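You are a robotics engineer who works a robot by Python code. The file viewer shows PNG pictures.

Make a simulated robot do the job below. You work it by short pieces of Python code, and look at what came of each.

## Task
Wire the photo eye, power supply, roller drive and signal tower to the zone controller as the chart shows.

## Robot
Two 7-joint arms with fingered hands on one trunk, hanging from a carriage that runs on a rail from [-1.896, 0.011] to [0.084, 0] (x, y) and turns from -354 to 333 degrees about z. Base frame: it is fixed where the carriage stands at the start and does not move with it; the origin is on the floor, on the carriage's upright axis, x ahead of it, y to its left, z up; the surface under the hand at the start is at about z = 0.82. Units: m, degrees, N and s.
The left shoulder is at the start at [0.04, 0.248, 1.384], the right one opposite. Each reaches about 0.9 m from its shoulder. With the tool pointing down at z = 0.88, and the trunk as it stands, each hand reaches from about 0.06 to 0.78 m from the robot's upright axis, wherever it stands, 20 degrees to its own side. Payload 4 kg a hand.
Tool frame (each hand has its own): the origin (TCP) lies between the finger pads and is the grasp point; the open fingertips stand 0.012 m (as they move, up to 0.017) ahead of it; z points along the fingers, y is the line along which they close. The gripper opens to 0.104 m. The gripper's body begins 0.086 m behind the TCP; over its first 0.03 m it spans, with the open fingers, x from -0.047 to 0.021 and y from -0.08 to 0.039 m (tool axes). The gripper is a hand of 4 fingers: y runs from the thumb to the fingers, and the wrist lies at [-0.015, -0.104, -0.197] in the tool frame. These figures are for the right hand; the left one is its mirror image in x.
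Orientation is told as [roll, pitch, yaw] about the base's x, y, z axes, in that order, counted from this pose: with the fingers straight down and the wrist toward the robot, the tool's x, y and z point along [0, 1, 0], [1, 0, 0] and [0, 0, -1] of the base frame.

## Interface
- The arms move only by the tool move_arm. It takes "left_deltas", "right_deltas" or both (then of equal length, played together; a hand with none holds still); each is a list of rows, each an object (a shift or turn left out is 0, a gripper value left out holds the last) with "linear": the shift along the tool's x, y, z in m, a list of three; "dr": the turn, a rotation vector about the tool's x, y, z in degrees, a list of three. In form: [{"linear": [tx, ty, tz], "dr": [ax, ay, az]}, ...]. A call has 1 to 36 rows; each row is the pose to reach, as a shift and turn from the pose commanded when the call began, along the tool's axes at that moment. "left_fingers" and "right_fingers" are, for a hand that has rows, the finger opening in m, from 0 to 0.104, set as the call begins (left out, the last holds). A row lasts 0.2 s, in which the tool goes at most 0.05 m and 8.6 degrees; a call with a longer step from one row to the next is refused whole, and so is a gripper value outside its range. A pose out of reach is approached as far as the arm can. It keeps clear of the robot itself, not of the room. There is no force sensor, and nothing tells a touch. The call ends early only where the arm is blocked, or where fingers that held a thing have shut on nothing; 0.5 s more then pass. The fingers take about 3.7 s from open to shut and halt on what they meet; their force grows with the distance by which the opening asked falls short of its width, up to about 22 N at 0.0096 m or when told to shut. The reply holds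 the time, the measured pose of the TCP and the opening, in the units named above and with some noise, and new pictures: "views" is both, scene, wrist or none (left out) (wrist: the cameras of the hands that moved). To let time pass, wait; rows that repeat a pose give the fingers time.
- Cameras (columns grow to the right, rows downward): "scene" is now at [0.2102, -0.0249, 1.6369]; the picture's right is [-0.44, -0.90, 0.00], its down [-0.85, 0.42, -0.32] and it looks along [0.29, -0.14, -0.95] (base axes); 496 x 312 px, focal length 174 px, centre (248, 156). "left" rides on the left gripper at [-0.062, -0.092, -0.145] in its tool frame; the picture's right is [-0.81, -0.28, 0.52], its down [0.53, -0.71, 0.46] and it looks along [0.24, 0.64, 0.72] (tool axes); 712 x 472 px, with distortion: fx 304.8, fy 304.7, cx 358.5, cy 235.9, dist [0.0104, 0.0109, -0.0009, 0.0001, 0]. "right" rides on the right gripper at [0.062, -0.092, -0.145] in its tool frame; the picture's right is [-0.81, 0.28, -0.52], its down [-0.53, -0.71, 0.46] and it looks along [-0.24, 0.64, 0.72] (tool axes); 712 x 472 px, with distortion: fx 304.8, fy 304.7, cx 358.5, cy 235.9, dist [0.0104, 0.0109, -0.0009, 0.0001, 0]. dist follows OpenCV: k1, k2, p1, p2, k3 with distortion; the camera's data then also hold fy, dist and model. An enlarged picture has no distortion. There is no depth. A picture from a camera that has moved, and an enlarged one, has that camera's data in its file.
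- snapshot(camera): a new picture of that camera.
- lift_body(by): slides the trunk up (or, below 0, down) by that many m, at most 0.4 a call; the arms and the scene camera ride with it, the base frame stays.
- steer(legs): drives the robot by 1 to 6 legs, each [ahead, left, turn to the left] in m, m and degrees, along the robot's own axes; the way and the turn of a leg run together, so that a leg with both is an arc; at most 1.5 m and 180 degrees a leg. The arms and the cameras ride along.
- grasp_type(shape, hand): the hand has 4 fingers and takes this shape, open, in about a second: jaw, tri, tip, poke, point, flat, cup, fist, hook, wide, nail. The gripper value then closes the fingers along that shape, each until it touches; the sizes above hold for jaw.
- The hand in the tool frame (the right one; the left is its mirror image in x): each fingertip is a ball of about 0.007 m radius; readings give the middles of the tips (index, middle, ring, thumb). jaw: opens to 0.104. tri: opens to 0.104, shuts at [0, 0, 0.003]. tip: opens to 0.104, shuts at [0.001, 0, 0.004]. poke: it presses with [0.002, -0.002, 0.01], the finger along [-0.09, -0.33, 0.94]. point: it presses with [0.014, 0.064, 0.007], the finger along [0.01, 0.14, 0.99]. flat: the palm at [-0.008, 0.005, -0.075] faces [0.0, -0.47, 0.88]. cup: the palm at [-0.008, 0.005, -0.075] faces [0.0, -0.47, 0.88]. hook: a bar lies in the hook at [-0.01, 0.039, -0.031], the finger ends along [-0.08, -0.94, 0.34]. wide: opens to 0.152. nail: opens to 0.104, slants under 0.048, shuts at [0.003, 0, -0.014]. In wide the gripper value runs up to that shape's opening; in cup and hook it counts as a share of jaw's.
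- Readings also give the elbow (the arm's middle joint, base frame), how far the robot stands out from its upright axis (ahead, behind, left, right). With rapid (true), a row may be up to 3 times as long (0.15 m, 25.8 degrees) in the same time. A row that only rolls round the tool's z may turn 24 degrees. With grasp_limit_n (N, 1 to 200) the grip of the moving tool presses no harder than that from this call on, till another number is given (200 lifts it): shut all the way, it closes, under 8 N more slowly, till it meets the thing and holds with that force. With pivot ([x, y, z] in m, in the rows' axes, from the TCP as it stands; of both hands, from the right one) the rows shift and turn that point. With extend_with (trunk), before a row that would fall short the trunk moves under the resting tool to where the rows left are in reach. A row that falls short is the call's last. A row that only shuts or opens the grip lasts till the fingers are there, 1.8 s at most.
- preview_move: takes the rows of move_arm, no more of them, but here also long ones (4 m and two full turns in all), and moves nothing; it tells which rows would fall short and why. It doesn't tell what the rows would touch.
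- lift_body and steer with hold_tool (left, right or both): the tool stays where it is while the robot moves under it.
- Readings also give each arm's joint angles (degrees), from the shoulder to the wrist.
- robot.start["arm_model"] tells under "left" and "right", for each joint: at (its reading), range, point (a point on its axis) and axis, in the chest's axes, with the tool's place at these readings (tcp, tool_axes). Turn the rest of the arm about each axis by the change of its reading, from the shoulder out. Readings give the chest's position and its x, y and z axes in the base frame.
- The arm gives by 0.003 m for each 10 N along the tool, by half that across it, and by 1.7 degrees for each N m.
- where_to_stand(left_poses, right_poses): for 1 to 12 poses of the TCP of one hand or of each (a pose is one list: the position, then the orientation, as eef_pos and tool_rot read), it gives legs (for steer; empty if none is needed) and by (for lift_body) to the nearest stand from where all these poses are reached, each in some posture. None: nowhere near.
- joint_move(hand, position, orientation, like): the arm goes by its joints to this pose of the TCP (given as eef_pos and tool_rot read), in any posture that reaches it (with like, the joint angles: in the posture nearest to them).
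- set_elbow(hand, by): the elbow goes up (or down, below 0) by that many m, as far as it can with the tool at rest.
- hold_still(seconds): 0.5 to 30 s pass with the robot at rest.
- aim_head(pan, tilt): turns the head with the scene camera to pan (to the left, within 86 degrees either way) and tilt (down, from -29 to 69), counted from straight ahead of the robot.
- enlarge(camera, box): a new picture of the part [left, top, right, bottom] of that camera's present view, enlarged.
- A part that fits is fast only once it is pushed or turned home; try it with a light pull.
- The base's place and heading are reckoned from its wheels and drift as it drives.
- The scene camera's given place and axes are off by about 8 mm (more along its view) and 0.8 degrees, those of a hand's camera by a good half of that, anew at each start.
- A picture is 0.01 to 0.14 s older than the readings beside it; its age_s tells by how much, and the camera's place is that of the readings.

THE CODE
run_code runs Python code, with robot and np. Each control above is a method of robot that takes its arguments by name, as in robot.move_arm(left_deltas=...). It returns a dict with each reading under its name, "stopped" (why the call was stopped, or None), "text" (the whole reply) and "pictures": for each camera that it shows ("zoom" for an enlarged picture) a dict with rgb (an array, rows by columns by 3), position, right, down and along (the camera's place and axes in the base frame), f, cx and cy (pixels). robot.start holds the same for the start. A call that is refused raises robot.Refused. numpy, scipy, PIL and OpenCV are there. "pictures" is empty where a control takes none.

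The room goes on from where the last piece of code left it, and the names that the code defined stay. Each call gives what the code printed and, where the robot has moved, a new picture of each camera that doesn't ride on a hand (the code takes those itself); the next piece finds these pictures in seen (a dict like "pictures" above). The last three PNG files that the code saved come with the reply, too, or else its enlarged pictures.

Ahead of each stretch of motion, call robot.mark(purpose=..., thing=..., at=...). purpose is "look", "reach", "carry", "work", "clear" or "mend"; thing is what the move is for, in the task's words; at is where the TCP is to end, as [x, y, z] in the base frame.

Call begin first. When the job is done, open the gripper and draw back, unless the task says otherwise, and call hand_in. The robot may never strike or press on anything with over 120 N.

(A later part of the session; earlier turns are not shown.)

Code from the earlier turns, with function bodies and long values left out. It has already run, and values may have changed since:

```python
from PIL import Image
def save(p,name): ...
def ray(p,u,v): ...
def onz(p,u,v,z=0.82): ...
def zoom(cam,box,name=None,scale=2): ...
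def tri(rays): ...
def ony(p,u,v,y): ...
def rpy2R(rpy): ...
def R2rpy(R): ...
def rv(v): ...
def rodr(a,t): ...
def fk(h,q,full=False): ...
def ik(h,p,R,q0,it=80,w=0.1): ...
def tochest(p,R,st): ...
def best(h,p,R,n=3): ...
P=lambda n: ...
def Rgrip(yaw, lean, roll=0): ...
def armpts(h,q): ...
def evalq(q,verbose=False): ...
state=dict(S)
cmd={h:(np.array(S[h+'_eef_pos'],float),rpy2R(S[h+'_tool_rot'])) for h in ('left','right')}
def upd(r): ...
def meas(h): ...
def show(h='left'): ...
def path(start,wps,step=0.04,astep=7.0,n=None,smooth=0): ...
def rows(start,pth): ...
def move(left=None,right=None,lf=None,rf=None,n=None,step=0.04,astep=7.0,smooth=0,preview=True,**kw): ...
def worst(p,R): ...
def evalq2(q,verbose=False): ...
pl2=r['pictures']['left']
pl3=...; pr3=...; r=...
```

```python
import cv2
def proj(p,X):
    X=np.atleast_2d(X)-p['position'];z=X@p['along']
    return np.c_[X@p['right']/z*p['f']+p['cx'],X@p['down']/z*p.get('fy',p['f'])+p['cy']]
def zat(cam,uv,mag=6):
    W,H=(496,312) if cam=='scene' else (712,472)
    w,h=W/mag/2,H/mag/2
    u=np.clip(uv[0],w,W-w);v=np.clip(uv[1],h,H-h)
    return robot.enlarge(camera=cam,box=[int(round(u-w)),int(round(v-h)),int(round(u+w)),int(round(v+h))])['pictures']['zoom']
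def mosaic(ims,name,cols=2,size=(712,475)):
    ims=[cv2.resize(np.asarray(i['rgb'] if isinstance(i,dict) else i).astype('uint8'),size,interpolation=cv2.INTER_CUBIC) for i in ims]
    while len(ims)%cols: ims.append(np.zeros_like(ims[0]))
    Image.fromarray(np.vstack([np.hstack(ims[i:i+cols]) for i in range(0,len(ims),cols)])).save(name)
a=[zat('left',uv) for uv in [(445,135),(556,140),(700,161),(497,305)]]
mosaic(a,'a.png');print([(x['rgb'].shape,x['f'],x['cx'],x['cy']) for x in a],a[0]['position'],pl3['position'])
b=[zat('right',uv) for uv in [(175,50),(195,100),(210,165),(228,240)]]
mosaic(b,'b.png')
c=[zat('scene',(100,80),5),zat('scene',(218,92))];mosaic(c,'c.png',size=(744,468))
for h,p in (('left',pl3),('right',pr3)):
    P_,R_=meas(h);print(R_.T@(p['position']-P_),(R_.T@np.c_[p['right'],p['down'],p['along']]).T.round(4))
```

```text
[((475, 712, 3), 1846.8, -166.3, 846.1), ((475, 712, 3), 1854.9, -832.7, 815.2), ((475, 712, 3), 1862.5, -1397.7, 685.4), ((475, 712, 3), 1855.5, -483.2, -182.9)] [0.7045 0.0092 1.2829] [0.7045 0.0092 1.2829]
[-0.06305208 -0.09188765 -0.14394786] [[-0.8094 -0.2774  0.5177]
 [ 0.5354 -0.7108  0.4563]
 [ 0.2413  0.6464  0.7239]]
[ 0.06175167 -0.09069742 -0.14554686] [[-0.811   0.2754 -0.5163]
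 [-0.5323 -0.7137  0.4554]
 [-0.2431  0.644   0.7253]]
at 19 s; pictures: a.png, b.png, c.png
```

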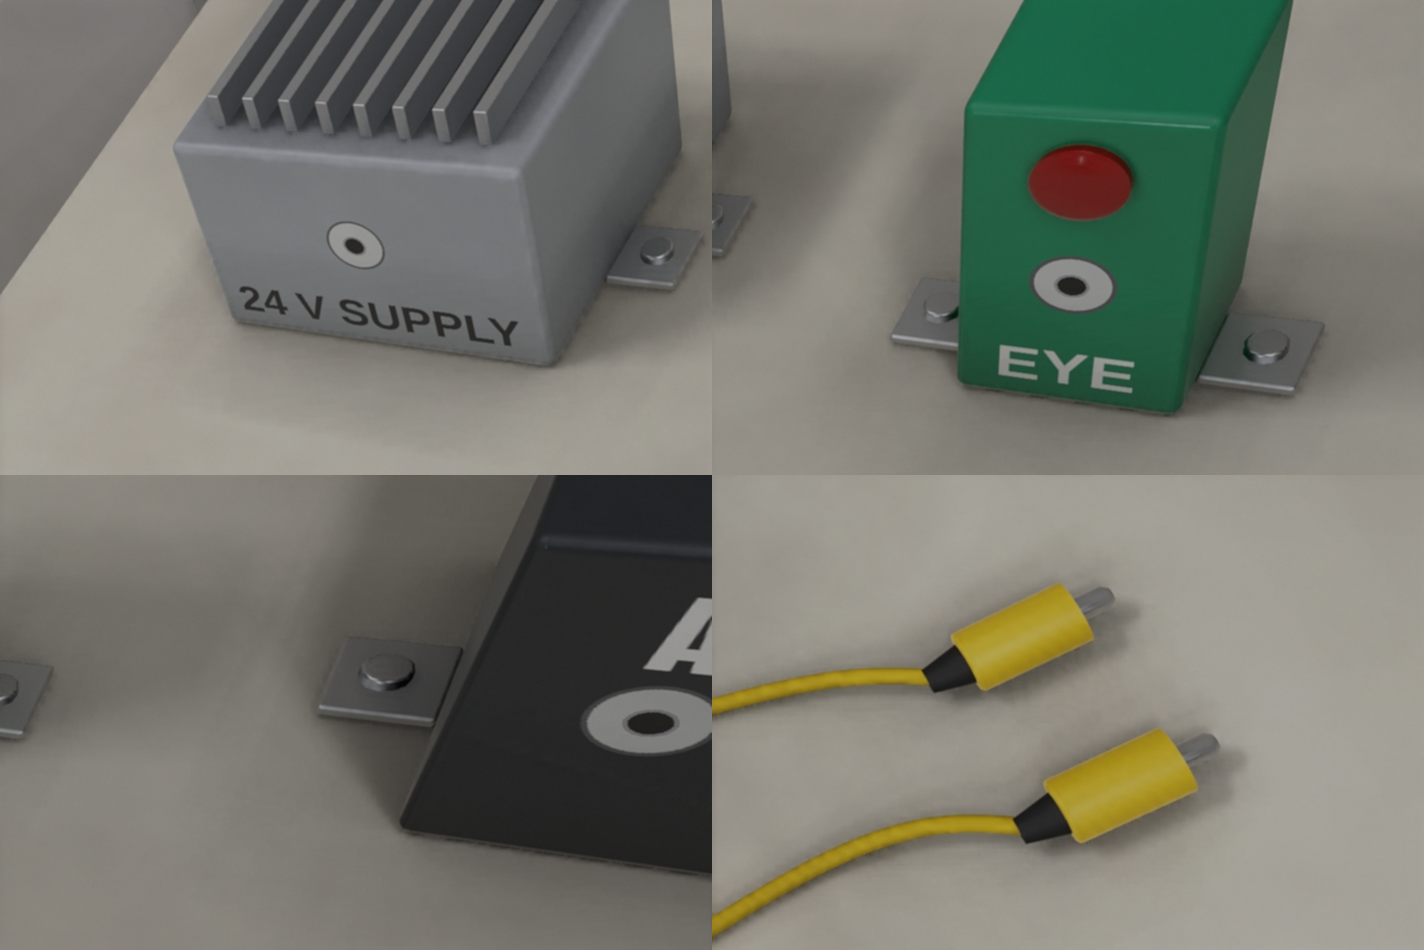

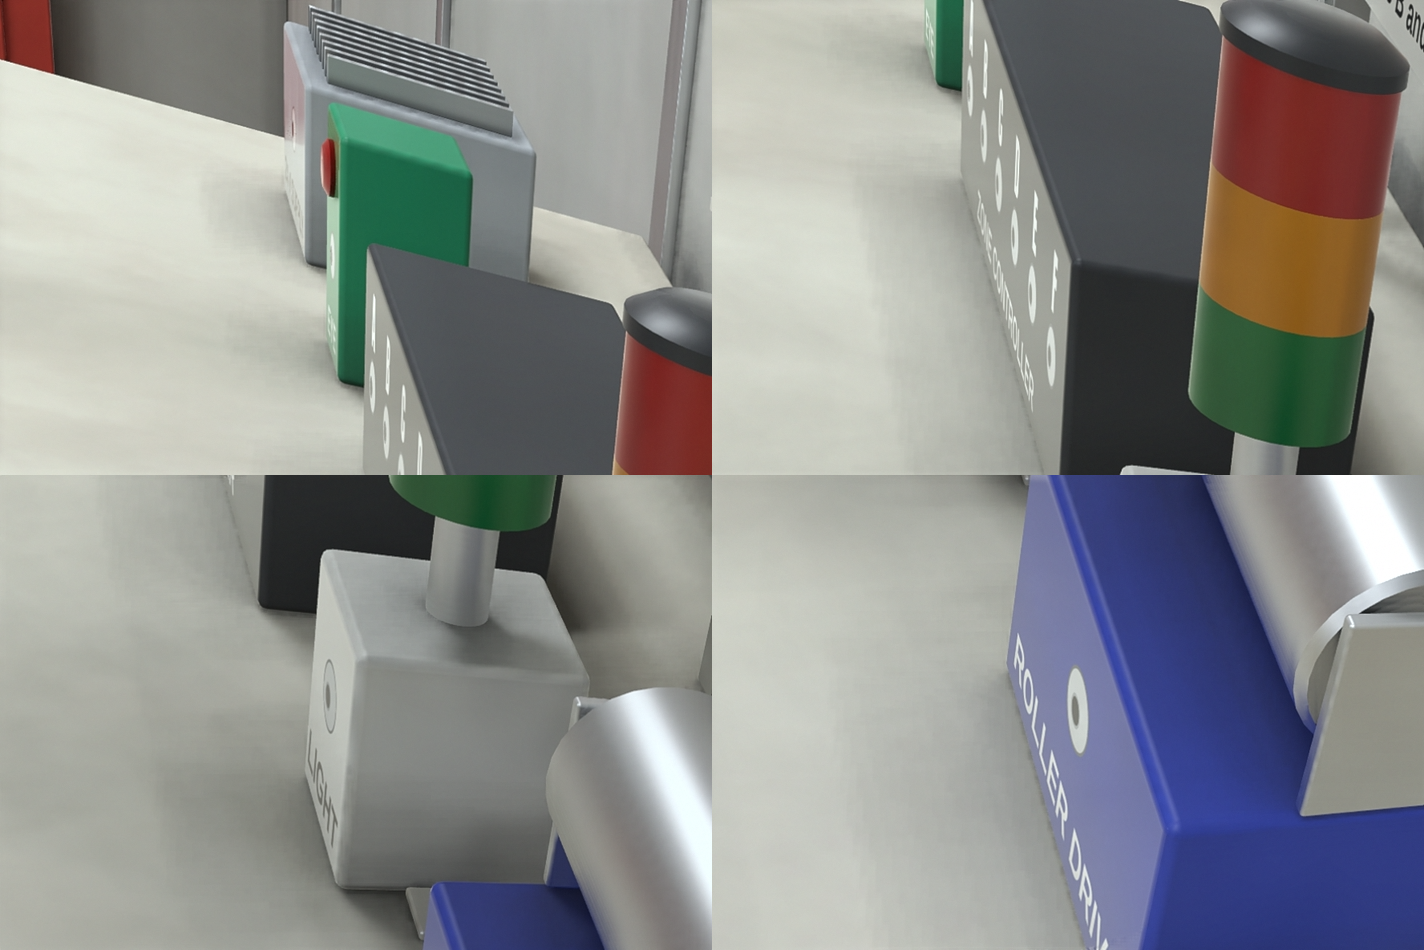

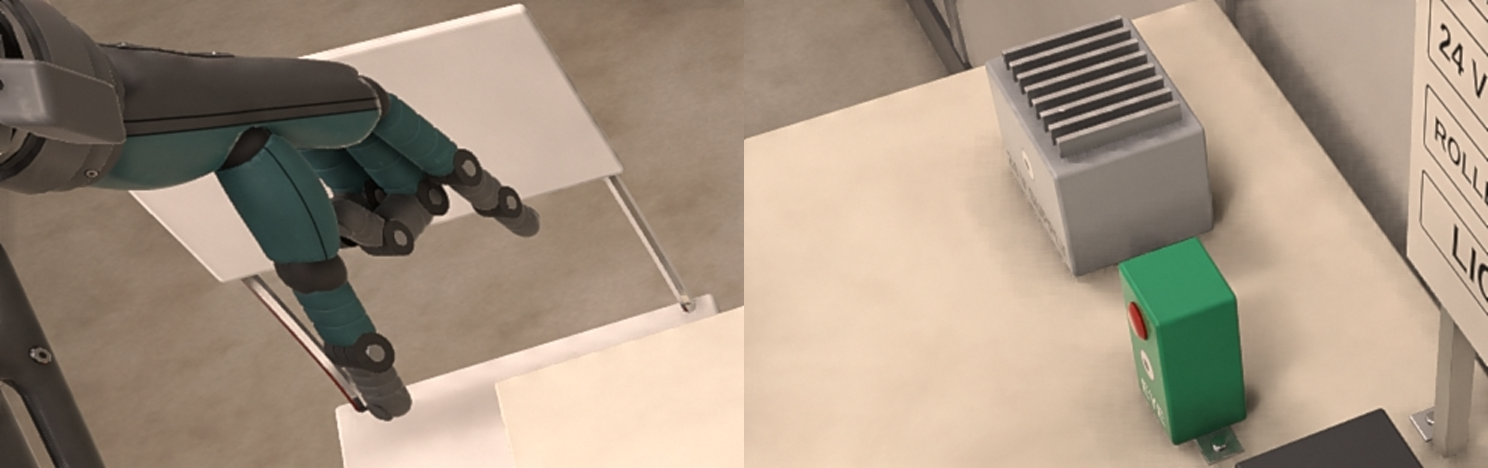

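```python
from scipy import ndimage as ndi
from scipy.spatial import ConvexHull
from scipy.sparse import lil_matrix
VIEWS=[];OBS=[]
PAR={'m_left':np.zeros(6),'m_right':np.zeros(6),'m_scene':np.zeros(6),'ringR':np.array([0.009]),'plug':np.array([0.008,0.030]),'table':np.array([0.82]),'pyaw':np.array([0.0]),'row':np.array([-0.371,0.86])}
PRI={'m_left':(np.zeros(6),np.r_[[0.003]*3,[0.005]*3]),'m_right':(np.zeros(6),np.r_[[0.003]*3,[0.005]*3]),'m_scene':(np.zeros(6),np.r_[[0.007]*3,[0.01]*3]),'table':(np.array([0.82]),np.array([0.004])),'pyaw':(np.zeros(1),np.array([0.03]))}
SOCK=dict(psu=1.02,eye=0.82,A=0.668,B=0.622,C=0.577,D=0.531,E=0.485,F=0.44,light=0.284,rol=0.096)
for n,x in SOCK.items(): PAR[n]=np.array([x,-0.371,0.86])
def ortho(p):
    U,_,Vt=np.linalg.svd(np.c_[p['right'],p['down'],p['along']]);return U@Vt
def newview(cam):
    p=robot.snapshot(camera=cam)['pictures'][cam]
    v=dict(id=len(VIEWS),cam=cam,pos=np.array(p['position'],float),R=ortho(p),pic=p,t=state['time_s'])
    if cam!='scene': v['tcp']=meas(cam);v['cmd']=cmd[cam];v['tips']=np.array(state[cam+'_fingertips']);v['q']=np.array(state[cam+'_joint angles']);v['chest']=np.array(state['chest position'])
    VIEWS.append(v);k='v%d'%v['id'];PAR[k]=np.zeros(6);PRI[k]=(np.zeros(6),np.r_[[0.0007]*3,[0.0015]*3]);return v
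def expm(w):
    t=np.linalg.norm(w);return np.eye(3) if t<1e-12 else rodr(w/t,t)
def campose(v,P=None):
    P=P or PAR;d=P['m_'+v['cam']]+P['v%d'%v['id']]
    return v['pos']+v['R']@d[:3],v['R']@expm(d[3:])
def nproj(v,X,P=None):
    c,R=campose(v,P);Y=(np.atleast_2d(X)-c)@R;return Y[:,:2]/Y[:,2:]
def pix(v,X):
    n=nproj(v,X);p=v['pic']
    if 'dist' in p:
        r2=(n**2).sum(1,keepdims=True);n=n*(1+p['dist'][0]*r2+p['dist'][1]*r2**2)
    return n*p['f']+[p['cx'],p['cy']]
TH=np.linspace(0,2*np.pi,72,endpoint=False)
def circ(c,a,r):
    e1=np.cross(a,[0.01,0.02,1.]);e1/=np.linalg.norm(e1);e2=np.cross(a,e1)
    return c+r*(np.outer(np.cos(TH),e1)+np.outer(np.sin(TH),e2))
def plugpose(name,P=None):
    P=P or PAR;x=P[name]
    if len(x)==3: return np.array([x[0],x[1],P['table'][0]+P['plug'][0]]),np.array([np.cos(x[2]),np.sin(x[2]),0])
    return x[:3],np.array([np.cos(x[3])*np.cos(x[4]),np.sin(x[3])*np.cos(x[4]),np.sin(x[4])])
def model(name,P=None):
    P=P or PAR
    if name in SOCK:
        y=P['pyaw'][0];return circ(P[name],np.array([-np.sin(y),np.cos(y),0]),P['ringR'][0])
    c,a=plugpose(name,P);r_,L=P['plug'];b=0.0008
    return np.vstack([circ(c+a*L/2,a,r_),circ(c-a*(L/2-b),a,r_),circ(c-a*L/2,a,r_-b)])
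def outline(uv,n):
    h=uv[ConvexHull(uv).vertices];h2=np.vstack([h,h[:1]]);d=np.diff(h2,axis=0);l=np.linalg.norm(d,axis=1);s=np.r_[0,np.cumsum(l)]
    t=(np.arange(n)+0.5)*s[-1]/n;i=np.searchsorted(s,t)-1
    return h2[i]+d[i]*((t-s[i])/l[i])[:,None],np.c_[d[i,1],-d[i,0]]/l[i,None],h
def chan(z,name):
    im=np.asarray(z['rgb']).astype(np.float32);R_,G,B=im[...,0],im[...,1],im[...,2]
    if name in SOCK: return im.min(2)
    return {'ye':np.minimum(R_,G)-B,'or':R_-B,'re':R_-G,'bl':B-R_}[name[:2]]
def detect(v,name,search=40,mag=6,z=None,n=48,rng_=(7,4,2.5)):
    M=model(name);uv=pix(v,M);W,H=(496,312) if v['cam']=='scene' else (712,472)
    c,R=campose(v)
    m=uv.mean(0)
    if ((M-c)@R[:,2]).min()<0.03 or not(3<m[0]<W-3 and 3<m[1]<H-3): return None
    if z is None: z=zat(v['cam'],m,min(mag,H/(np.ptp(uv,axis=0).max()*1.35+8)))
    uv=nproj(v,M)*z['f']+[z['cx'],z['cy']]-0.5
    I=ndi.gaussian_filter(chan(z,name),0.8);gy,gx=np.gradient(I)
    pts,nr,h=outline(uv,n)
    G=ndi.gaussian_filter(I,1.5);Gy,Gx=np.gradient(G)
    sh=np.mgrid[-search:search+1,-search:search+1].reshape(2,-1).T
    Q=np.rint(pts[None]+sh[:,None]).astype(int);Q[...,0]=np.clip(Q[...,0],0,I.shape[1]-1);Q[...,1]=np.clip(Q[...,1],0,I.shape[0]-1)
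    g=-(Gx[Q[...,1],Q[...,0]]*nr[:,0]+Gy[Q[...,1],Q[...,0]]*nr[:,1]);sc=(np.sign(g)*np.sqrt(abs(g))).mean(1)
    if name in SOCK:
        cc=pts.mean(0);Q=np.rint((cc+(pts-cc)*0.38)[None]+sh[:,None]).astype(int);Q[...,0]=np.clip(Q[...,0],0,I.shape[1]-1);Q[...,1]=np.clip(Q[...,1],0,I.shape[0]-1)
        g=(Gx[Q[...,1],Q[...,0]]*nr[:,0]+Gy[Q[...,1],Q[...,0]]*nr[:,1]);sc=0.5*(sc+(np.sign(g)*np.sqrt(abs(g))).mean(1))
    s0=sh[sc.argmax()];cur=pts+s0
    for w in rng_:
        t=np.arange(-w,w+0.01,0.25);L=cur[:,None]+t[None,:,None]*nr[:,None]
        g=-(ndi.map_coordinates(gx,[L[...,1],L[...,0]],order=3)*nr[:,:1]+ndi.map_coordinates(gy,[L[...,1],L[...,0]],order=3)*nr[:,1:])
        k=g.argmax(1);gm=g.max(1);off=t[k];ok=(gm>0.3*np.percentile(gm,75))&(k>0)&(k<len(t)-1)&(gm>1.5)
        E=cur+off[:,None]*nr
        if ok.sum()<10: break
        d=(cur-cur.mean(0))/50;A=np.c_[nr,nr[:,:1]*d,nr[:,1:]*d];wt=ok*1.0
        for it in range(8):
            x=np.linalg.solve((A*wt[:,None]).T@A+1e-2*np.eye(6),(A*wt[:,None]).T@off);res=off-A@x;wt=ok/(1+(res/0.8)**2)
        cur=cur+x[:2]+np.c_[d@x[2:4],d@x[4:6]]
    else: ok&=abs(res)<1.5
    return dict(v=v['id'],name=name,pts=(E[ok]+0.5-[z['cx'],z['cy']])/z['f'],f=z['f'],z=z,E=E[ok],frac=ok.mean(),score=float(sc.max()),shift=s0)
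def obsres(o,P=None):
    uv=nproj(VIEWS[o['v']],model(o['name'],P),P);h=uv[ConvexHull(uv).vertices];d=np.roll(h,-1,0)-h;nr=np.c_[d[:,1],-d[:,0]];nr/=np.linalg.norm(nr,axis=1)[:,None]
    return ((o['pts']@nr.T)-(h*nr).sum(1)).max(1)*o['f']
def crop(o,size=237):
    z=o['z'];im=np.asarray(z['rgb']).astype('uint8').copy();uv=nproj(VIEWS[o['v']],model(o['name']))*z['f']+[z['cx'],z['cy']]-0.5
    c=o['E'].mean(0) if len(o['E']) else uv.mean(0);hw=max(25,np.ptp(uv,axis=0).max()*0.8);s=size/(2*hw)
    A=np.array([[s,0,size/2-s*c[0]],[0,s,size/2-s*c[1]]]);im=cv2.warpAffine(im,A,(size,size),flags=cv2.INTER_CUBIC)
    h=uv[ConvexHull(uv).vertices]*s+A[:,2];cv2.polylines(im,[np.rint(h*16).astype(np.int32)],True,(255,0,255),1,cv2.LINE_AA,4)
    for e in o['E']*s+A[:,2]: cv2.circle(im,(int(round(e[0])),int(round(e[1]))),1,(0,255,0),-1)
    cv2.putText(im,'%s %s%d %.2f %.1f'%(o['name'],VIEWS[o['v']]['cam'][0],o['v'],o['frac'],o['score']),(2,13),0,0.45,(0,255,255),1);return im
def sheet(os_,name='a.png'): mosaic([crop(o) for o in os_],name,cols=min(6,len(os_)),size=(237,237))
def scan(v,names,minfrac=0.5,minscore=1.0,add=True,**kw):
    out=[]
    for n in names:
        o=detect(v,n,**kw)
        if o is None: continue
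        o['used']=o['frac']>=minfrac and o['score']>=minscore
        if add and o['used']: OBS.append(o)
        out.append(o)
    print(v['cam'],v['id'],[(o['name'],o['used'],o['shift'].tolist()) for o in out]);return out
def deps(o):
    v=VIEWS[o['v']];return ['m_'+v['cam'],'v%d'%v['id'],o['name']]+(['ringR','pyaw'] if o['name'] in SOCK else ['plug','table'])
EXTRA=[]
def rowres(n):
    def f(P): return np.array([P[n][1]-P['row'][0]-np.tan(P['pyaw'][0])*(P[n][0]-0.55),P[n][2]-P['row'][1]])/(0.0001 if len(n)==1 else ROWSIG)
    return f
ROWSIG=0.003
for n in SOCK: EXTRA.append(([n,'row','pyaw'],rowres(n)));PRI[n]=(PAR[n].copy(),np.ones(3)*0.05)
def solve(free=None,iters=8,verbose=True,sig=1.2):
    F=[(deps(o),(lambda P,o=o:obsres(o,P)/sig),True) for o in OBS]+[(d,f,False) for d,f in EXTRA]
    keys=sorted({k for d,_,_ in F for k in d})
    F+=[([k],(lambda P,k=k:(P[k]-PRI[k][0])/PRI[k][1]),False) for k in keys if k in PRI]
    if free is not None: keys=[k for k in keys if k in free]
    F=[f for f in F if any(k in keys for k in f[0])]
    idx={};n=0
    for k in keys: idx[k]=np.arange(n,n+len(PAR[k]));n+=len(PAR[k])
    for it in range(iters):
        Hs=np.eye(n)*1e-3;g=np.zeros(n)
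        for d,f,rob in F:
            r0=f(PAR);cols=[];J=[]
            for k in d:
                if k not in idx: continue
                for j in range(len(PAR[k])):
                    PAR[k][j]+=1e-6;J.append((f(PAR)-r0)/1e-6);PAR[k][j]-=1e-6;cols.append(idx[k][j])
            J=np.array(J).T;w=1/(1+(r0*sig/max(0.8,2*np.median(abs(r0*sig))))**2) if rob else np.ones(len(r0))
            Hs[np.ix_(cols,cols)]+=(J*w[:,None]).T@J;g[cols]+=J.T@(w*r0)
        dx=-np.linalg.solve(Hs,g)
        for k in keys: PAR[k]=PAR[k]+dx[idx[k]]
        if abs(dx).max()<2e-5: break
    C=np.sqrt(np.diag(np.linalg.inv(Hs)));SIG.update({k:C[idx[k]] for k in keys})
    if verbose: print('it',it,'bad',[(o['name'],o['v'],round(float(np.median(abs(obsres(o)))),2)) for o in OBS if np.median(abs(obsres(o)))>0.5])
SIG={}
def pp(*ks):
    for k in ks: print(k,(PAR[k]*1000).round(1),'+-',(SIG.get(k,np.zeros(1))*1000).round(1))
for n,(x,y,a) in dict(ye1=(0.83,-0.122,-123),ye2=(0.797,-0.1,-123),bl1=(0.605,-0.13,-26),bl2=(0.59,-0.167,-26),re1=(0.668,-0.055,5),re2=(0.677,-0.095,5),or1=(0.646,0.026,-8),or2=(0.646,-0.016,-8)).items(): PAR[n]=np.array([x,y,np.radians(a)])
PLUGS=['ye1','ye2','bl1','bl2','re1','re2','or1','or2']
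cmd={h:meas(h) for h in ('left','right')}
vl=newview('left');vs=newview('scene');vr=newview('right')
o1=scan(vl,list(SOCK)+PLUGS,search=70,add=False);o2=scan(vs,list(SOCK)+PLUGS,search=25,add=False,rng_=(3,2,2));o3=scan(vr,list(SOCK)+PLUGS,search=25,add=False,rng_=(3,2,2))
sheet(o1,'a.png');sheet(o2,'b.png');sheet(o3,'c.png')
```

```text
left 0 [('psu', True, [66, -45]), ('eye', True, [57, -59]), ('A', np.False_, [70, -34]), ('ye1', np.False_, [70, -15]), ('ye2', np.False_, [57, 0]), ('bl1', np.False_, [70, -70]), ('re1', np.False_, [70, -48]), ('re2', np.False_, [70, -38])]
scene 1 [('psu', np.False_, [24, -25]), ('eye', True, [0, -9]), ('A', True, [1, -5]), ('B', True, [0, -6]), ('C', True, [1, -4]), ('D', True, [0, -5]), ('E', True, [0, -4]), ('F', True, [1, -2]), ('light', False, [-16, -5]), ('rol', True, [-2, 0]), ('ye1', True, [4, -2]), ('ye2', True, [2, -2]), ('bl1', True, [1, -1]), ('bl2', True, [0, -1]), ('re1', True, [2, 0]), ('re2', True, [1, 1]), ('or1', True, [0, -3]), ('or2', True, [-1, -2])]
right 2 [('psu', np.False_, [12, 18]), ('eye', False, [20, -10]), ('A', np.False_, [16, -25]), ('B', np.False_, [25, 14]), ('C', np.False_, [12, -25]), ('D', False, [21, -22]), ('E', False, [21, -20]), ('F', False, [24, -11]), ('light', np.False_, [11, -15]), ('rol', np.False_, [16, -4]), ('ye1', True, [-25, 23]), ('ye2', np.False_, [25, -4]), ('bl1', np.False_, [25, 20]), ('bl2', np.False_, [25, 20])]
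at 19 s; pictures: a.png, b.png, c.png
```

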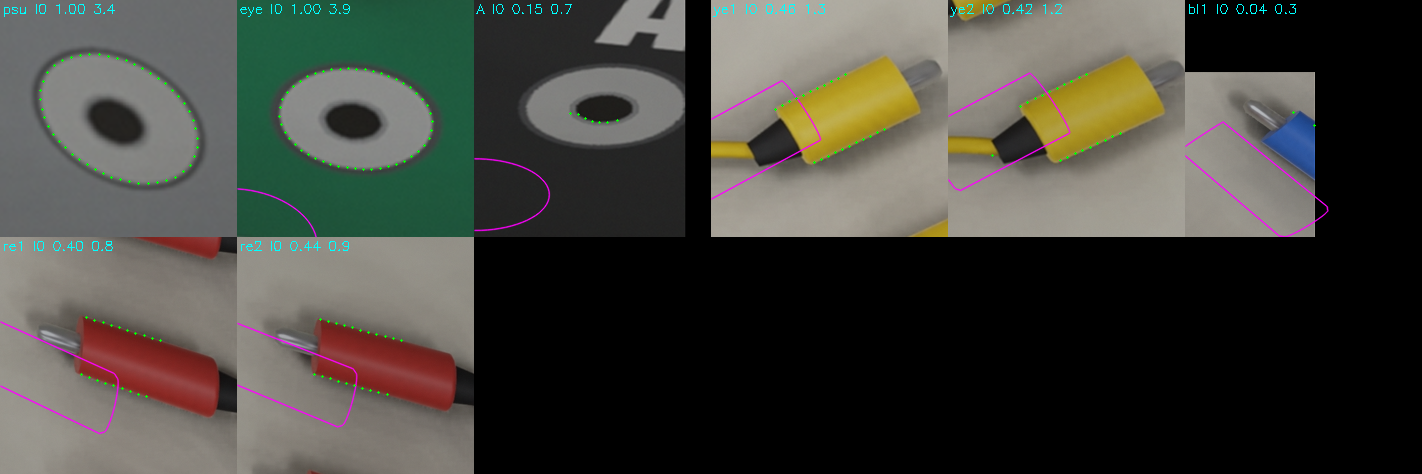

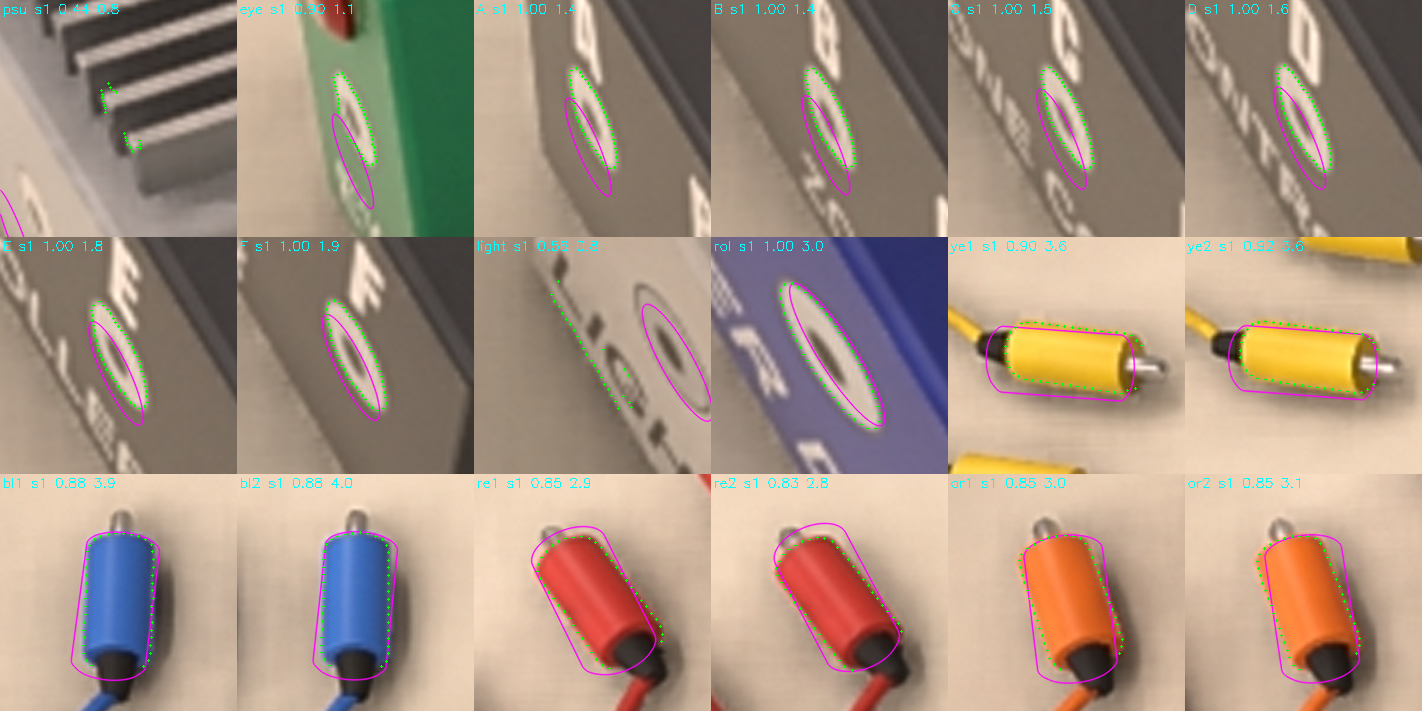

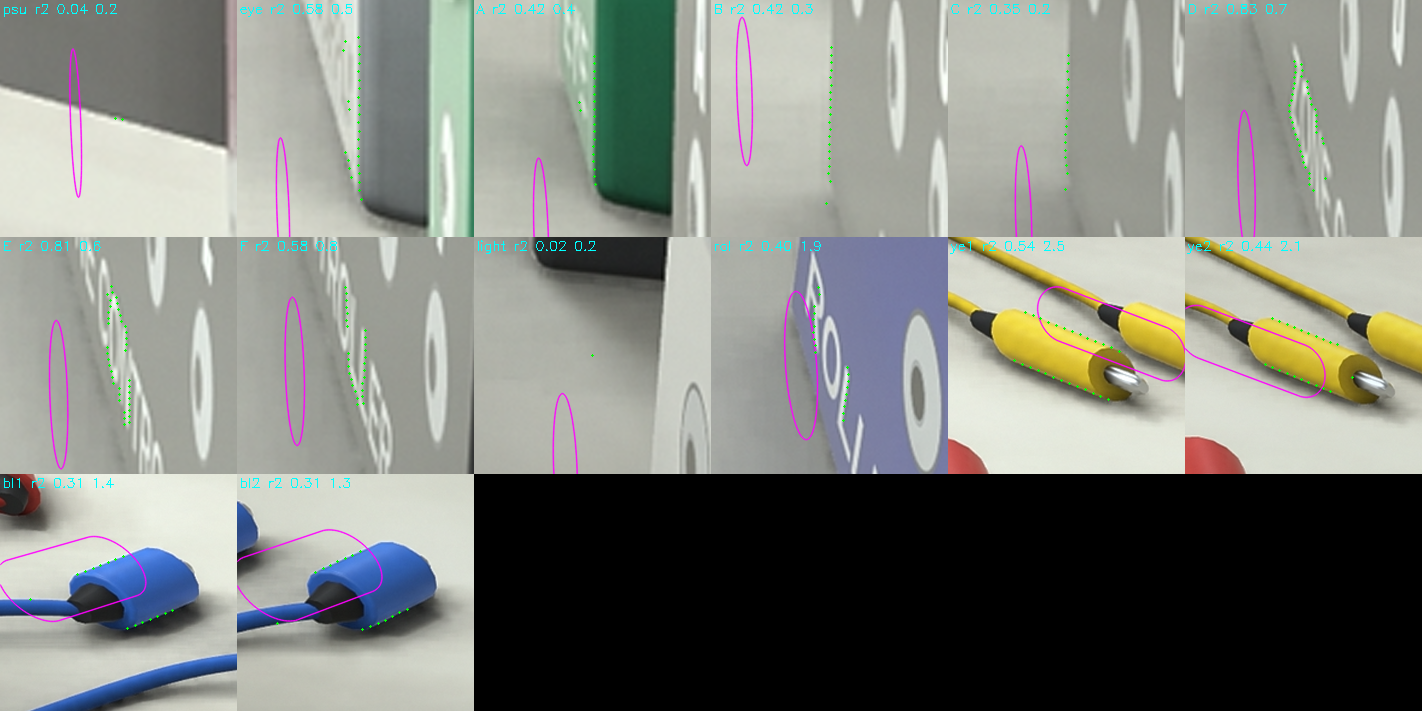

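```python
def ptobs(v,z,name,uv,s=1.0):
    n=(np.array(uv,float)+0.5-[z['cx'],z['cy']])/z['f']
    def f(P): return (nproj(v,P[name] if name in SOCK else plugpose(name,P)[0],P)[0]-n)*z['f']/s
    return (['m_'+v['cam'],'v%d'%v['id'],name,'table'],f)
def centroid(z,name,near):
    I=chan(z,name);th={'ye':60,'or':70,'re':45,'bl':40}[name[:2]]
    m=ndi.binary_opening(I>th,np.ones((13,13)));l,k=ndi.label(m);cs=np.array(ndi.center_of_mass(m,l,range(1,k+1)))[:,::-1]
    return cs[np.linalg.norm(cs-near,axis=1).argmin()]
za=[zat('left',uv) for uv in [(700,161),(497,305)]]
tmp=[ptobs(vl,za[0],'A',(651,723-475)),ptobs(vl,za[1],'ye1',(1022-712,637-475)),ptobs(vl,za[1],'ye2',(1120-712,786-475)),
 ptobs(vl,pl3,'re2',(618,374),0.7),ptobs(vl,pl3,'re1',(616,413),0.7),
 ptobs(vr,b[0],'psu',(294,133)),ptobs(vr,b[0],'eye',(333,254)),ptobs(vr,b[0],'A',(372,389)),ptobs(vr,b[1],'F',(1051-712,356)),ptobs(vr,b[2],'light',(329,696-475)),ptobs(vr,b[3],'rol',(1077-712,710-475))]
for o in o3:
    if o['name'] in('bl1','bl2','ye2'): tmp.append(ptobs(vr,o['z'],o['name'],centroid(o['z'],o['name'],o['E'].mean(0)),2))
OBS[:]=[o for o in o1+o2 if o['used']]
n0=len(EXTRA);EXTRA+=tmp;solve(iters=15);del EXTRA[n0:]
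pp('m_left','m_right','m_scene','table','plug','ringR','pyaw','row')
for rep in range(2):
    OBS[:]=[]
    o1=scan(vl,['psu','eye','A','ye1','ye2','re1','re2'],search=25);o2=scan(vs,[s for s in SOCK if s not in('psu','light')]+PLUGS,search=4,rng_=(3,2,2));o3=scan(vr,list('ABCDEF')+['rol']+PLUGS,search=6,rng_=(3,2,2),minscore=0.5)
    solve(iters=15)
pp('m_left','m_right','m_scene','table','plug','ringR','pyaw','row',*SOCK,*PLUGS)
sheet(o1,'a.png');sheet(o2,'b.png');sheet(o3,'c.png')
```

```text
it 14 bad []
m_left [-0.8  0.4  3.9  3.6 -4.7  1.4] +- [2.8 2.5 2.3 3.4 4.  3.1]
m_right [-0.1 -0.3 -0.2 -1.  -1.6 -3.5] +- [2.6 2.4 2.4 2.8 3.3 3.1]
m_scene [ 4.4 13.9 -4.1 15.6 13.2 -8.3] +- [3.3 3.4 2.8 3.9 4.1 3.2]
table [825.] +- [2.4]
plug [ 7.2 27.9] +- [0.1 0.4]
ringR [9.1] +- [0.1]
pyaw [-8.3] +- [3.1]
row [-384.7  865.3] +- [2.7 2.4]
left 0 [('psu', True, [-1, 1]), ('eye', True, [0, 1]), ('A', True, [-2, -2]), ('ye1', True, [-1, 0]), ('ye2', True, [-1, -2]), ('re1', True, [-25, -12]), ('re2', True, [-25, -10])]
scene 1 [('eye', True, [-1, -1]), ('A', True, [0, 1]), ('B', True, [0, 1]), ('C', True, [0, 1]), ('D', True, [0, 1]), ('E', True, [0, 1]), ('F', True, [0, 1]), ('rol', True, [0, 1]), ('ye1', True, [0, 0]), ('ye2', True, [0, 0]), ('bl1', True, [0, -1]), ('bl2', True, [0, 0]), ('re1', True, [-1, -1]), ('re2', True, [-1, -1]), ('or1', True, [-1, -1]), ('or2', True, [-1, -1])]
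right 2 [('A', True, [-1, -2]), ('B', True, [-1, -2]), ('C', True, [-1, -2]), ('D', True, [-1, -2]), ('E', True, [-1, -2]), ('F', True, [-1, -1]), ('rol', True, [-2, 1]), ('ye1', True, [0, 5]), ('ye2', True, [0, 5]), ('bl1', True, [-6, 4]), ('bl2', True, [-6, 5]), ('re2', True, [-6, 3])]
it 14 bad [('eye', 0, 0.56)]
left 0 [('psu', True, [0, 1]), ('eye', True, [-1, 1]), ('A', True, [0, 1]), ('ye1', True, [1, 0]), ('ye2', True, [1, 0]), ('re1', True, [0, 0]), ('re2', True, [0, 0])]
scene 1 [('eye', True, [-1, 0]), ('A', True, [-1, 0]), ('B', True, [0, 1]), ('C', True, [0, 1]), ('D', True, [0, 1]), ('E', True, [0, 0]), ('F', True, [0, 1]), ('rol', True, [0, 1]), ('ye1', True, [-1, 0]), ('ye2', True, [-1, 0]), ('bl1', True, [0, -1]), ('bl2', True, [0, 0]), ('re1', True, [-1, -1]), ('re2', True, [-1, -1]), ('or1', True, [0, -1]), ('or2', True, [-1, -1])]
right 2 [('A', True, [-1, 0]), ('B', True, [-1, 0]), ('C', True, [-1, -1]), ('D', True, [-1, 0]), ('E', True, [-1, 0]), ('F', True, [-1, 0]), ('rol', True, [-1, 0]), ('ye1', True, [0, 0]), ('ye2', True, [0, 0]), ('bl1', True, [0, 0]), ('bl2', True, [0, 0]), ('re2', True, [0, 0])]
it 8 bad [('eye', 0, 0.51)]
m_left [-0.6  0.1  0.5  2.2 -1.3  5.2] +- [2.8 2.4 2.2 3.2 3.6 2.7]
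m_right [-0.8  0.3  1.8  1.8  0.2 -7.4] +- [2.6 2.3 2.3 2.  2.7 2.3]
m_scene [ 0.8  5.7 -8.6  2.5 19.6 -8.8] +- [2.8 2.9 2.6 3.  3.3 3. ]
table [821.] +- [2.3]
plug [ 7.4 28.1] +- [0.  0.1]
ringR [9.2] +- [0.1]
pyaw [-6.6] +- [2.9]
row [-384.5  866.5] +- [2.6 2.3]
psu [1003.1 -386.9  867.3] +- [4.7 3.8 2.9]
eye [ 812.9 -386.5  866.3] +- [3.6 3.  2.3]
A [ 657.7 -385.2  866.5] +- [3.2 2.8 2.3]
B [ 611.4 -384.9  866.5] +- [3.1 2.7 2.3]
C [ 565.4 -384.6  866.4] +- [2.9 2.6 2.3]
D [ 519.3 -384.3  866.5] +- [2.8 2.6 2.3]
E [ 473.2 -384.   866.5] +- [2.7 2.6 2.3]
F [ 427.2 -383.6  866.5] +- [2.6 2.5 2.3]
light [ 283.9 -382.7  866.4] +- [50.   3.9  3.7]
rol [  81.7 -381.3  866.6] +- [2.4 2.4 2.3]
ye1 [  814.3  -138.2 -2204.7] +- [3.6 2.8 6.7]
ye2 [  781.9  -114.4 -2205.1] +- [3.5 2.7 6.1]
bl1 [ 591.4 -142.9 -375.4] +- [2.9 2.4 8.5]
bl2 [ 577.1 -179.4 -374.3] +- [2.8 2.4 8.2]
re1 [651.6 -68.4 218.8] +- [3.  2.5 5.2]
re2 [ 660.3 -107.2  217.7] +- [3.1 2.5 4.6]
or1 [630.9  12.6  27.8] +- [ 3.   2.6 19. ]
or2 [631.7 -28.1  27.1] +- [ 3.   2.5 20.3]
at 19 s; pictures: a.png, b.png, c.png
```

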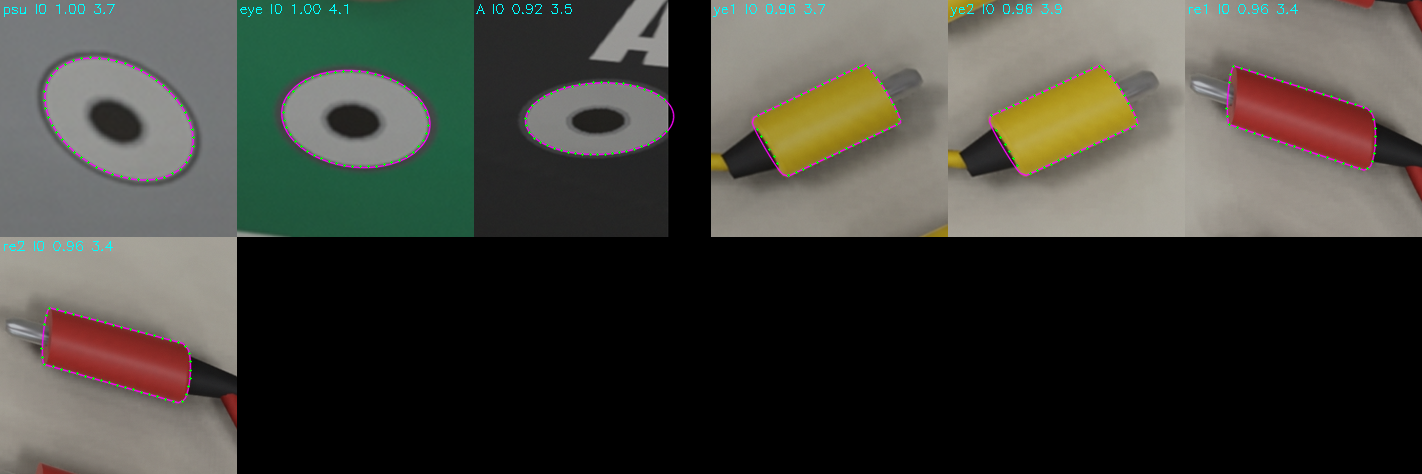

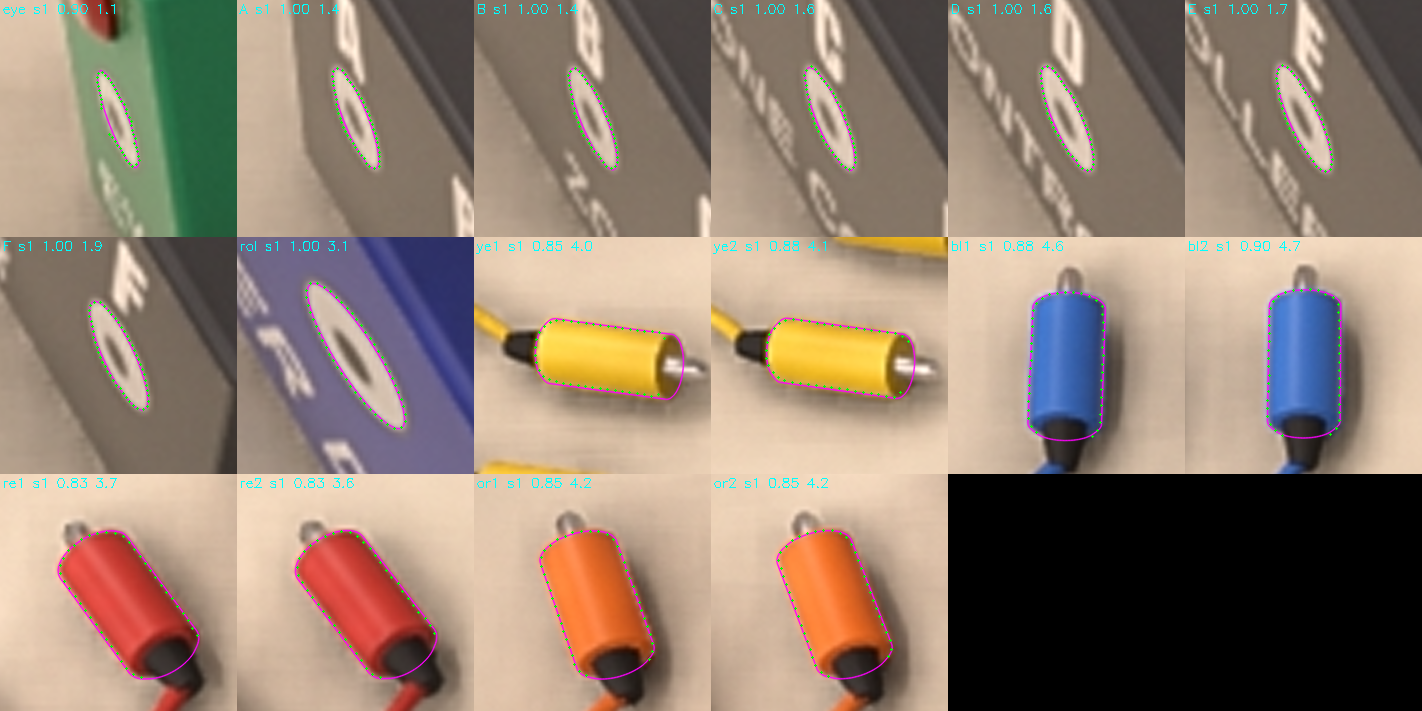

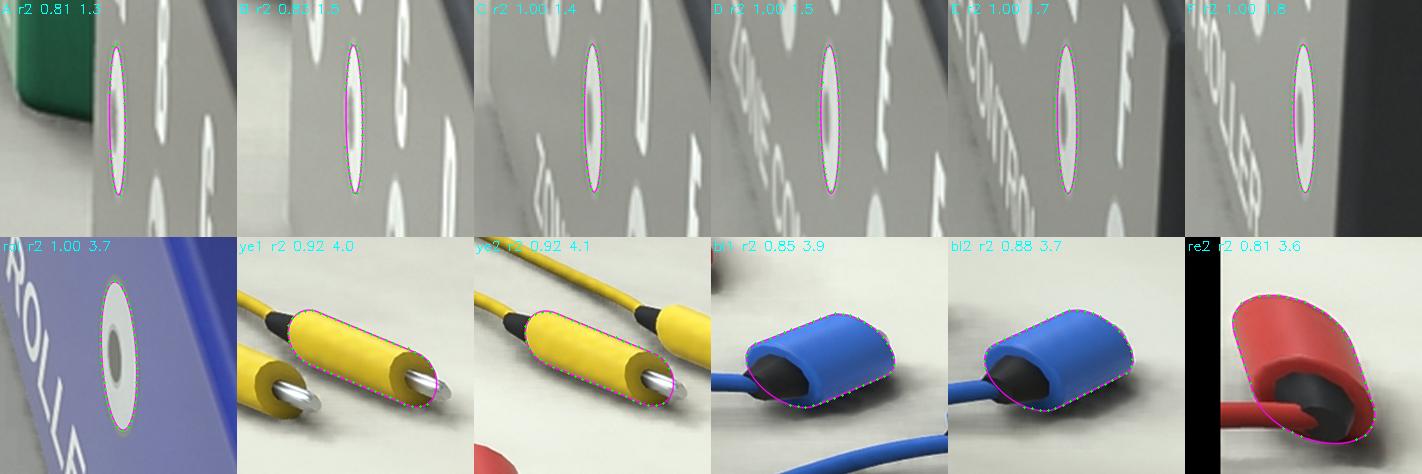

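```python
for c in ('left','right','scene'): PAR['b_'+c]=np.zeros(2);PRI['b_'+c]=(np.zeros(2),np.ones(2)*0.3e-3)
_obsres=obsres
def obsres(o,P=None):
    P=P or PAR;return _obsres(o,P)-1000*P['b_'+VIEWS[o['v']]['cam']][0 if o['name'] in SOCK else 1]
def deps(o):
    v=VIEWS[o['v']];return ['m_'+v['cam'],'b_'+v['cam'],'v%d'%v['id'],o['name']]+(['ringR','pyaw'] if o['name'] in SOCK else ['plug','table'])
LEAN=20;PINCH=np.array([0,0,0.005])
def grasp_pose(name,up=0.0,back=0.003):
    c,a=plugpose(name);yaw=(np.degrees(np.arctan2(a[1],a[0]))+90+180)%360-180
    R=Rgrip(yaw,LEAN);return c-a*back+[0,0,up]-R@PINCH,R
g=grasp_pose('ye1',0.045);print(g[0],R2rpy(g[1]))
robot.mark(purpose='reach',thing='yellow lead, first plug',at=grasp_pose('ye1')[0].round(3).tolist())
r=move(left=[g],lf=0.026,n=13);print(state['left_fingertips'])
vl=newview('left');save(vl['pic'],'a.png')
o1=scan(vl,['psu','eye','A','ye1','ye2','re1','re2'],search=50,add=False);sheet(o1,'b.png')
vs=newview('scene');vr=newview('right')
mosaic([zat('scene',pix(vs,g[0])[0]),zat('right',pix(vr,g[0])[0])],'c.png')
```

```text
[ 0.81706108 -0.13438326  0.87807926] [-20.           0.         -36.31961016]
t 22.6 left [0.8157, -0.1348, 0.8765] [-20.2, 0.0, -36.5] gap 0.0268 q [-15.2, 19.7, 63.6, 94.2, 49.8, -72.1, -10.1] elbow [0.4481, 0.1053, 0.9991] chest [0.0793, -0.0005, 1.2891] stopped None
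   err mm [-1.4 -0.4 -1.6] deg [-0.16  0.12 -0.18]
[[-0.0008, 0.0194, 0.0046], [0.0081, -0.004, -0.0468], [0.0244, -0.007, -0.0557], [0.0001, -0.0208, 0.0026]]
left 3 [('psu', True, [4, 10]), ('eye', True, [10, 8]), ('ye1', np.False_, [12, 19]), ('ye2', True, [14, 26])]
at 23 s; pictures: scene, a.png, b.png, c.png
```

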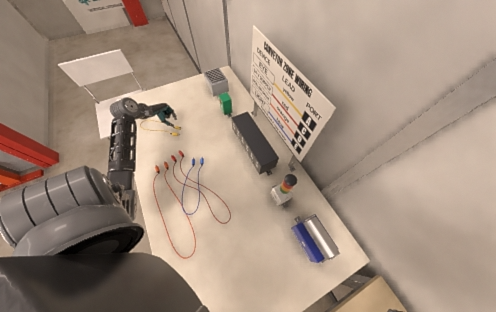

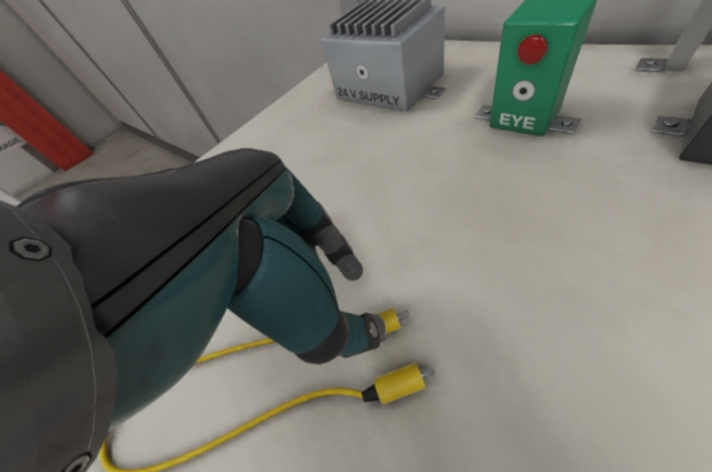

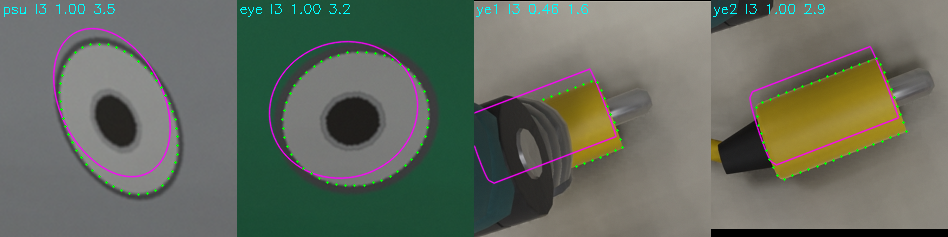

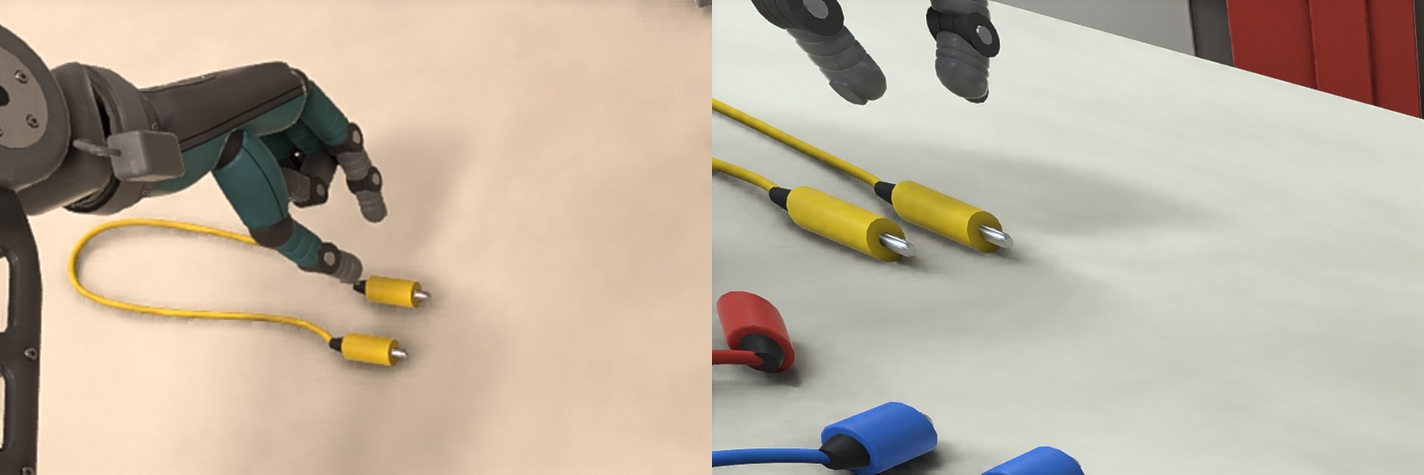

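```python
OBS+=o1
o2=scan(vs,['eye','A','C','F','rol','ye1','ye2','bl2','re2','or1'],search=5,rng_=(3,2,2));o3=scan(vr,['A','F','rol','ye1','ye2','bl1','bl2'],search=8,rng_=(3,2,2),minscore=0.5)
solve();pp('m_left','m_right','m_scene','b_left','b_right','b_scene','table','plug','ringR','pyaw','row','eye','ye1','ye2','v3')
def tipsW(v): return v['tcp'][0]+v['tips']@v['tcp'][1].T
def zpix(v,z,X): return nproj(v,X)*z['f']+[z['cx'],z['cy']]-0.5
def balls(v,z,Xs,r_=0.007,s=2):
    im=cv2.resize(np.asarray(z['rgb']).astype('uint8'),None,fx=s,fy=s,interpolation=cv2.INTER_CUBIC);c,R=campose(v)
    for X in Xs:
        a=(X-c)/np.linalg.norm(X-c);uv=(zpix(v,z,circ(X,a,r_))+0.5)*s-0.5
        cv2.polylines(im,[np.rint(uv*16).astype(np.int32)],True,(255,0,255),1,cv2.LINE_AA,4)
    return im
T=tipsW(vl)[[0,3]];print(T)
zz=[zat('left',pix(vl,T.mean(0))[0],4),zat('scene',pix(vs,T.mean(0))[0]),zat('right',pix(vr,T.mean(0))[0])]
for v,z,n in zip((vl,vs,vr),zz,'abc'): Image.fromarray(balls(v,z,T)).save(n+'.png')
```

```text
scene 4 [('eye', True, [-1, 0]), ('A', True, [-1, 0]), ('C', True, [-1, 0]), ('F', True, [-1, 0]), ('rol', True, [-1, 0]), ('ye1', True, [-1, 0]), ('ye2', True, [-1, 0]), ('bl2', True, [0, 0]), ('re2', True, [-1, -1]), ('or1', True, [-1, -1])]
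right 5 [('A', True, [0, 0]), ('F', True, [-1, -1]), ('rol', True, [-2, 0]), ('ye1', True, [0, -1]), ('ye2', True, [1, -1]), ('bl1', True, [0, -1]), ('bl2', True, [0, -1])]
it 7 bad [('psu', 3, 0.64), ('eye', 3, 0.63)]
m_left [-0.2 -0.2  1.4  1.9  2.7  7.1] +- [2.7 2.1 2.1 2.5 2.6 2.3]
m_right [-1.2  0.4  1.5  0.3 -0.7 -6.4] +- [2.3 2.1 2.2 1.6 2.3 1.9]
m_scene [ 2.   5.7 -8.  -0.1 18.5 -7.1] +- [2.5 2.5 2.2 2.3 2.7 2.5]
b_left [ 0.3 -0.5] +- [0.2 0.2]
b_right [ 0.3 -0.4] +- [0.1 0.1]
b_scene [ 0.3 -0.4] +- [0.1 0.1]
table [821.7] +- [2.1]
plug [ 7.5 28. ] +- [0.  0.1]
ringR [9.] +- [0.]
pyaw [-7.4] +- [2.6]
row [-383.5  866.8] +- [2. 2.]
eye [ 809.6 -385.7  866.1] +- [3.  2.3 2. ]
ye1 [  811.3  -137.9 -2207.5] +- [2.9 2.4 5.2]
ye2 [  779.2  -114.3 -2205.8] +- [2.8 2.4 3.4]
v3 [ 0.1 -0.2  0.1  1.7 -0.9  0.8] +- [0.6 0.6 0.6 1.3 1.3 1.1]
[[ 0.82990343 -0.14821992  0.87245917]
 [ 0.79850158 -0.12307393  0.87402539]]
at 23 s; pictures: a.png, b.png, c.png
```

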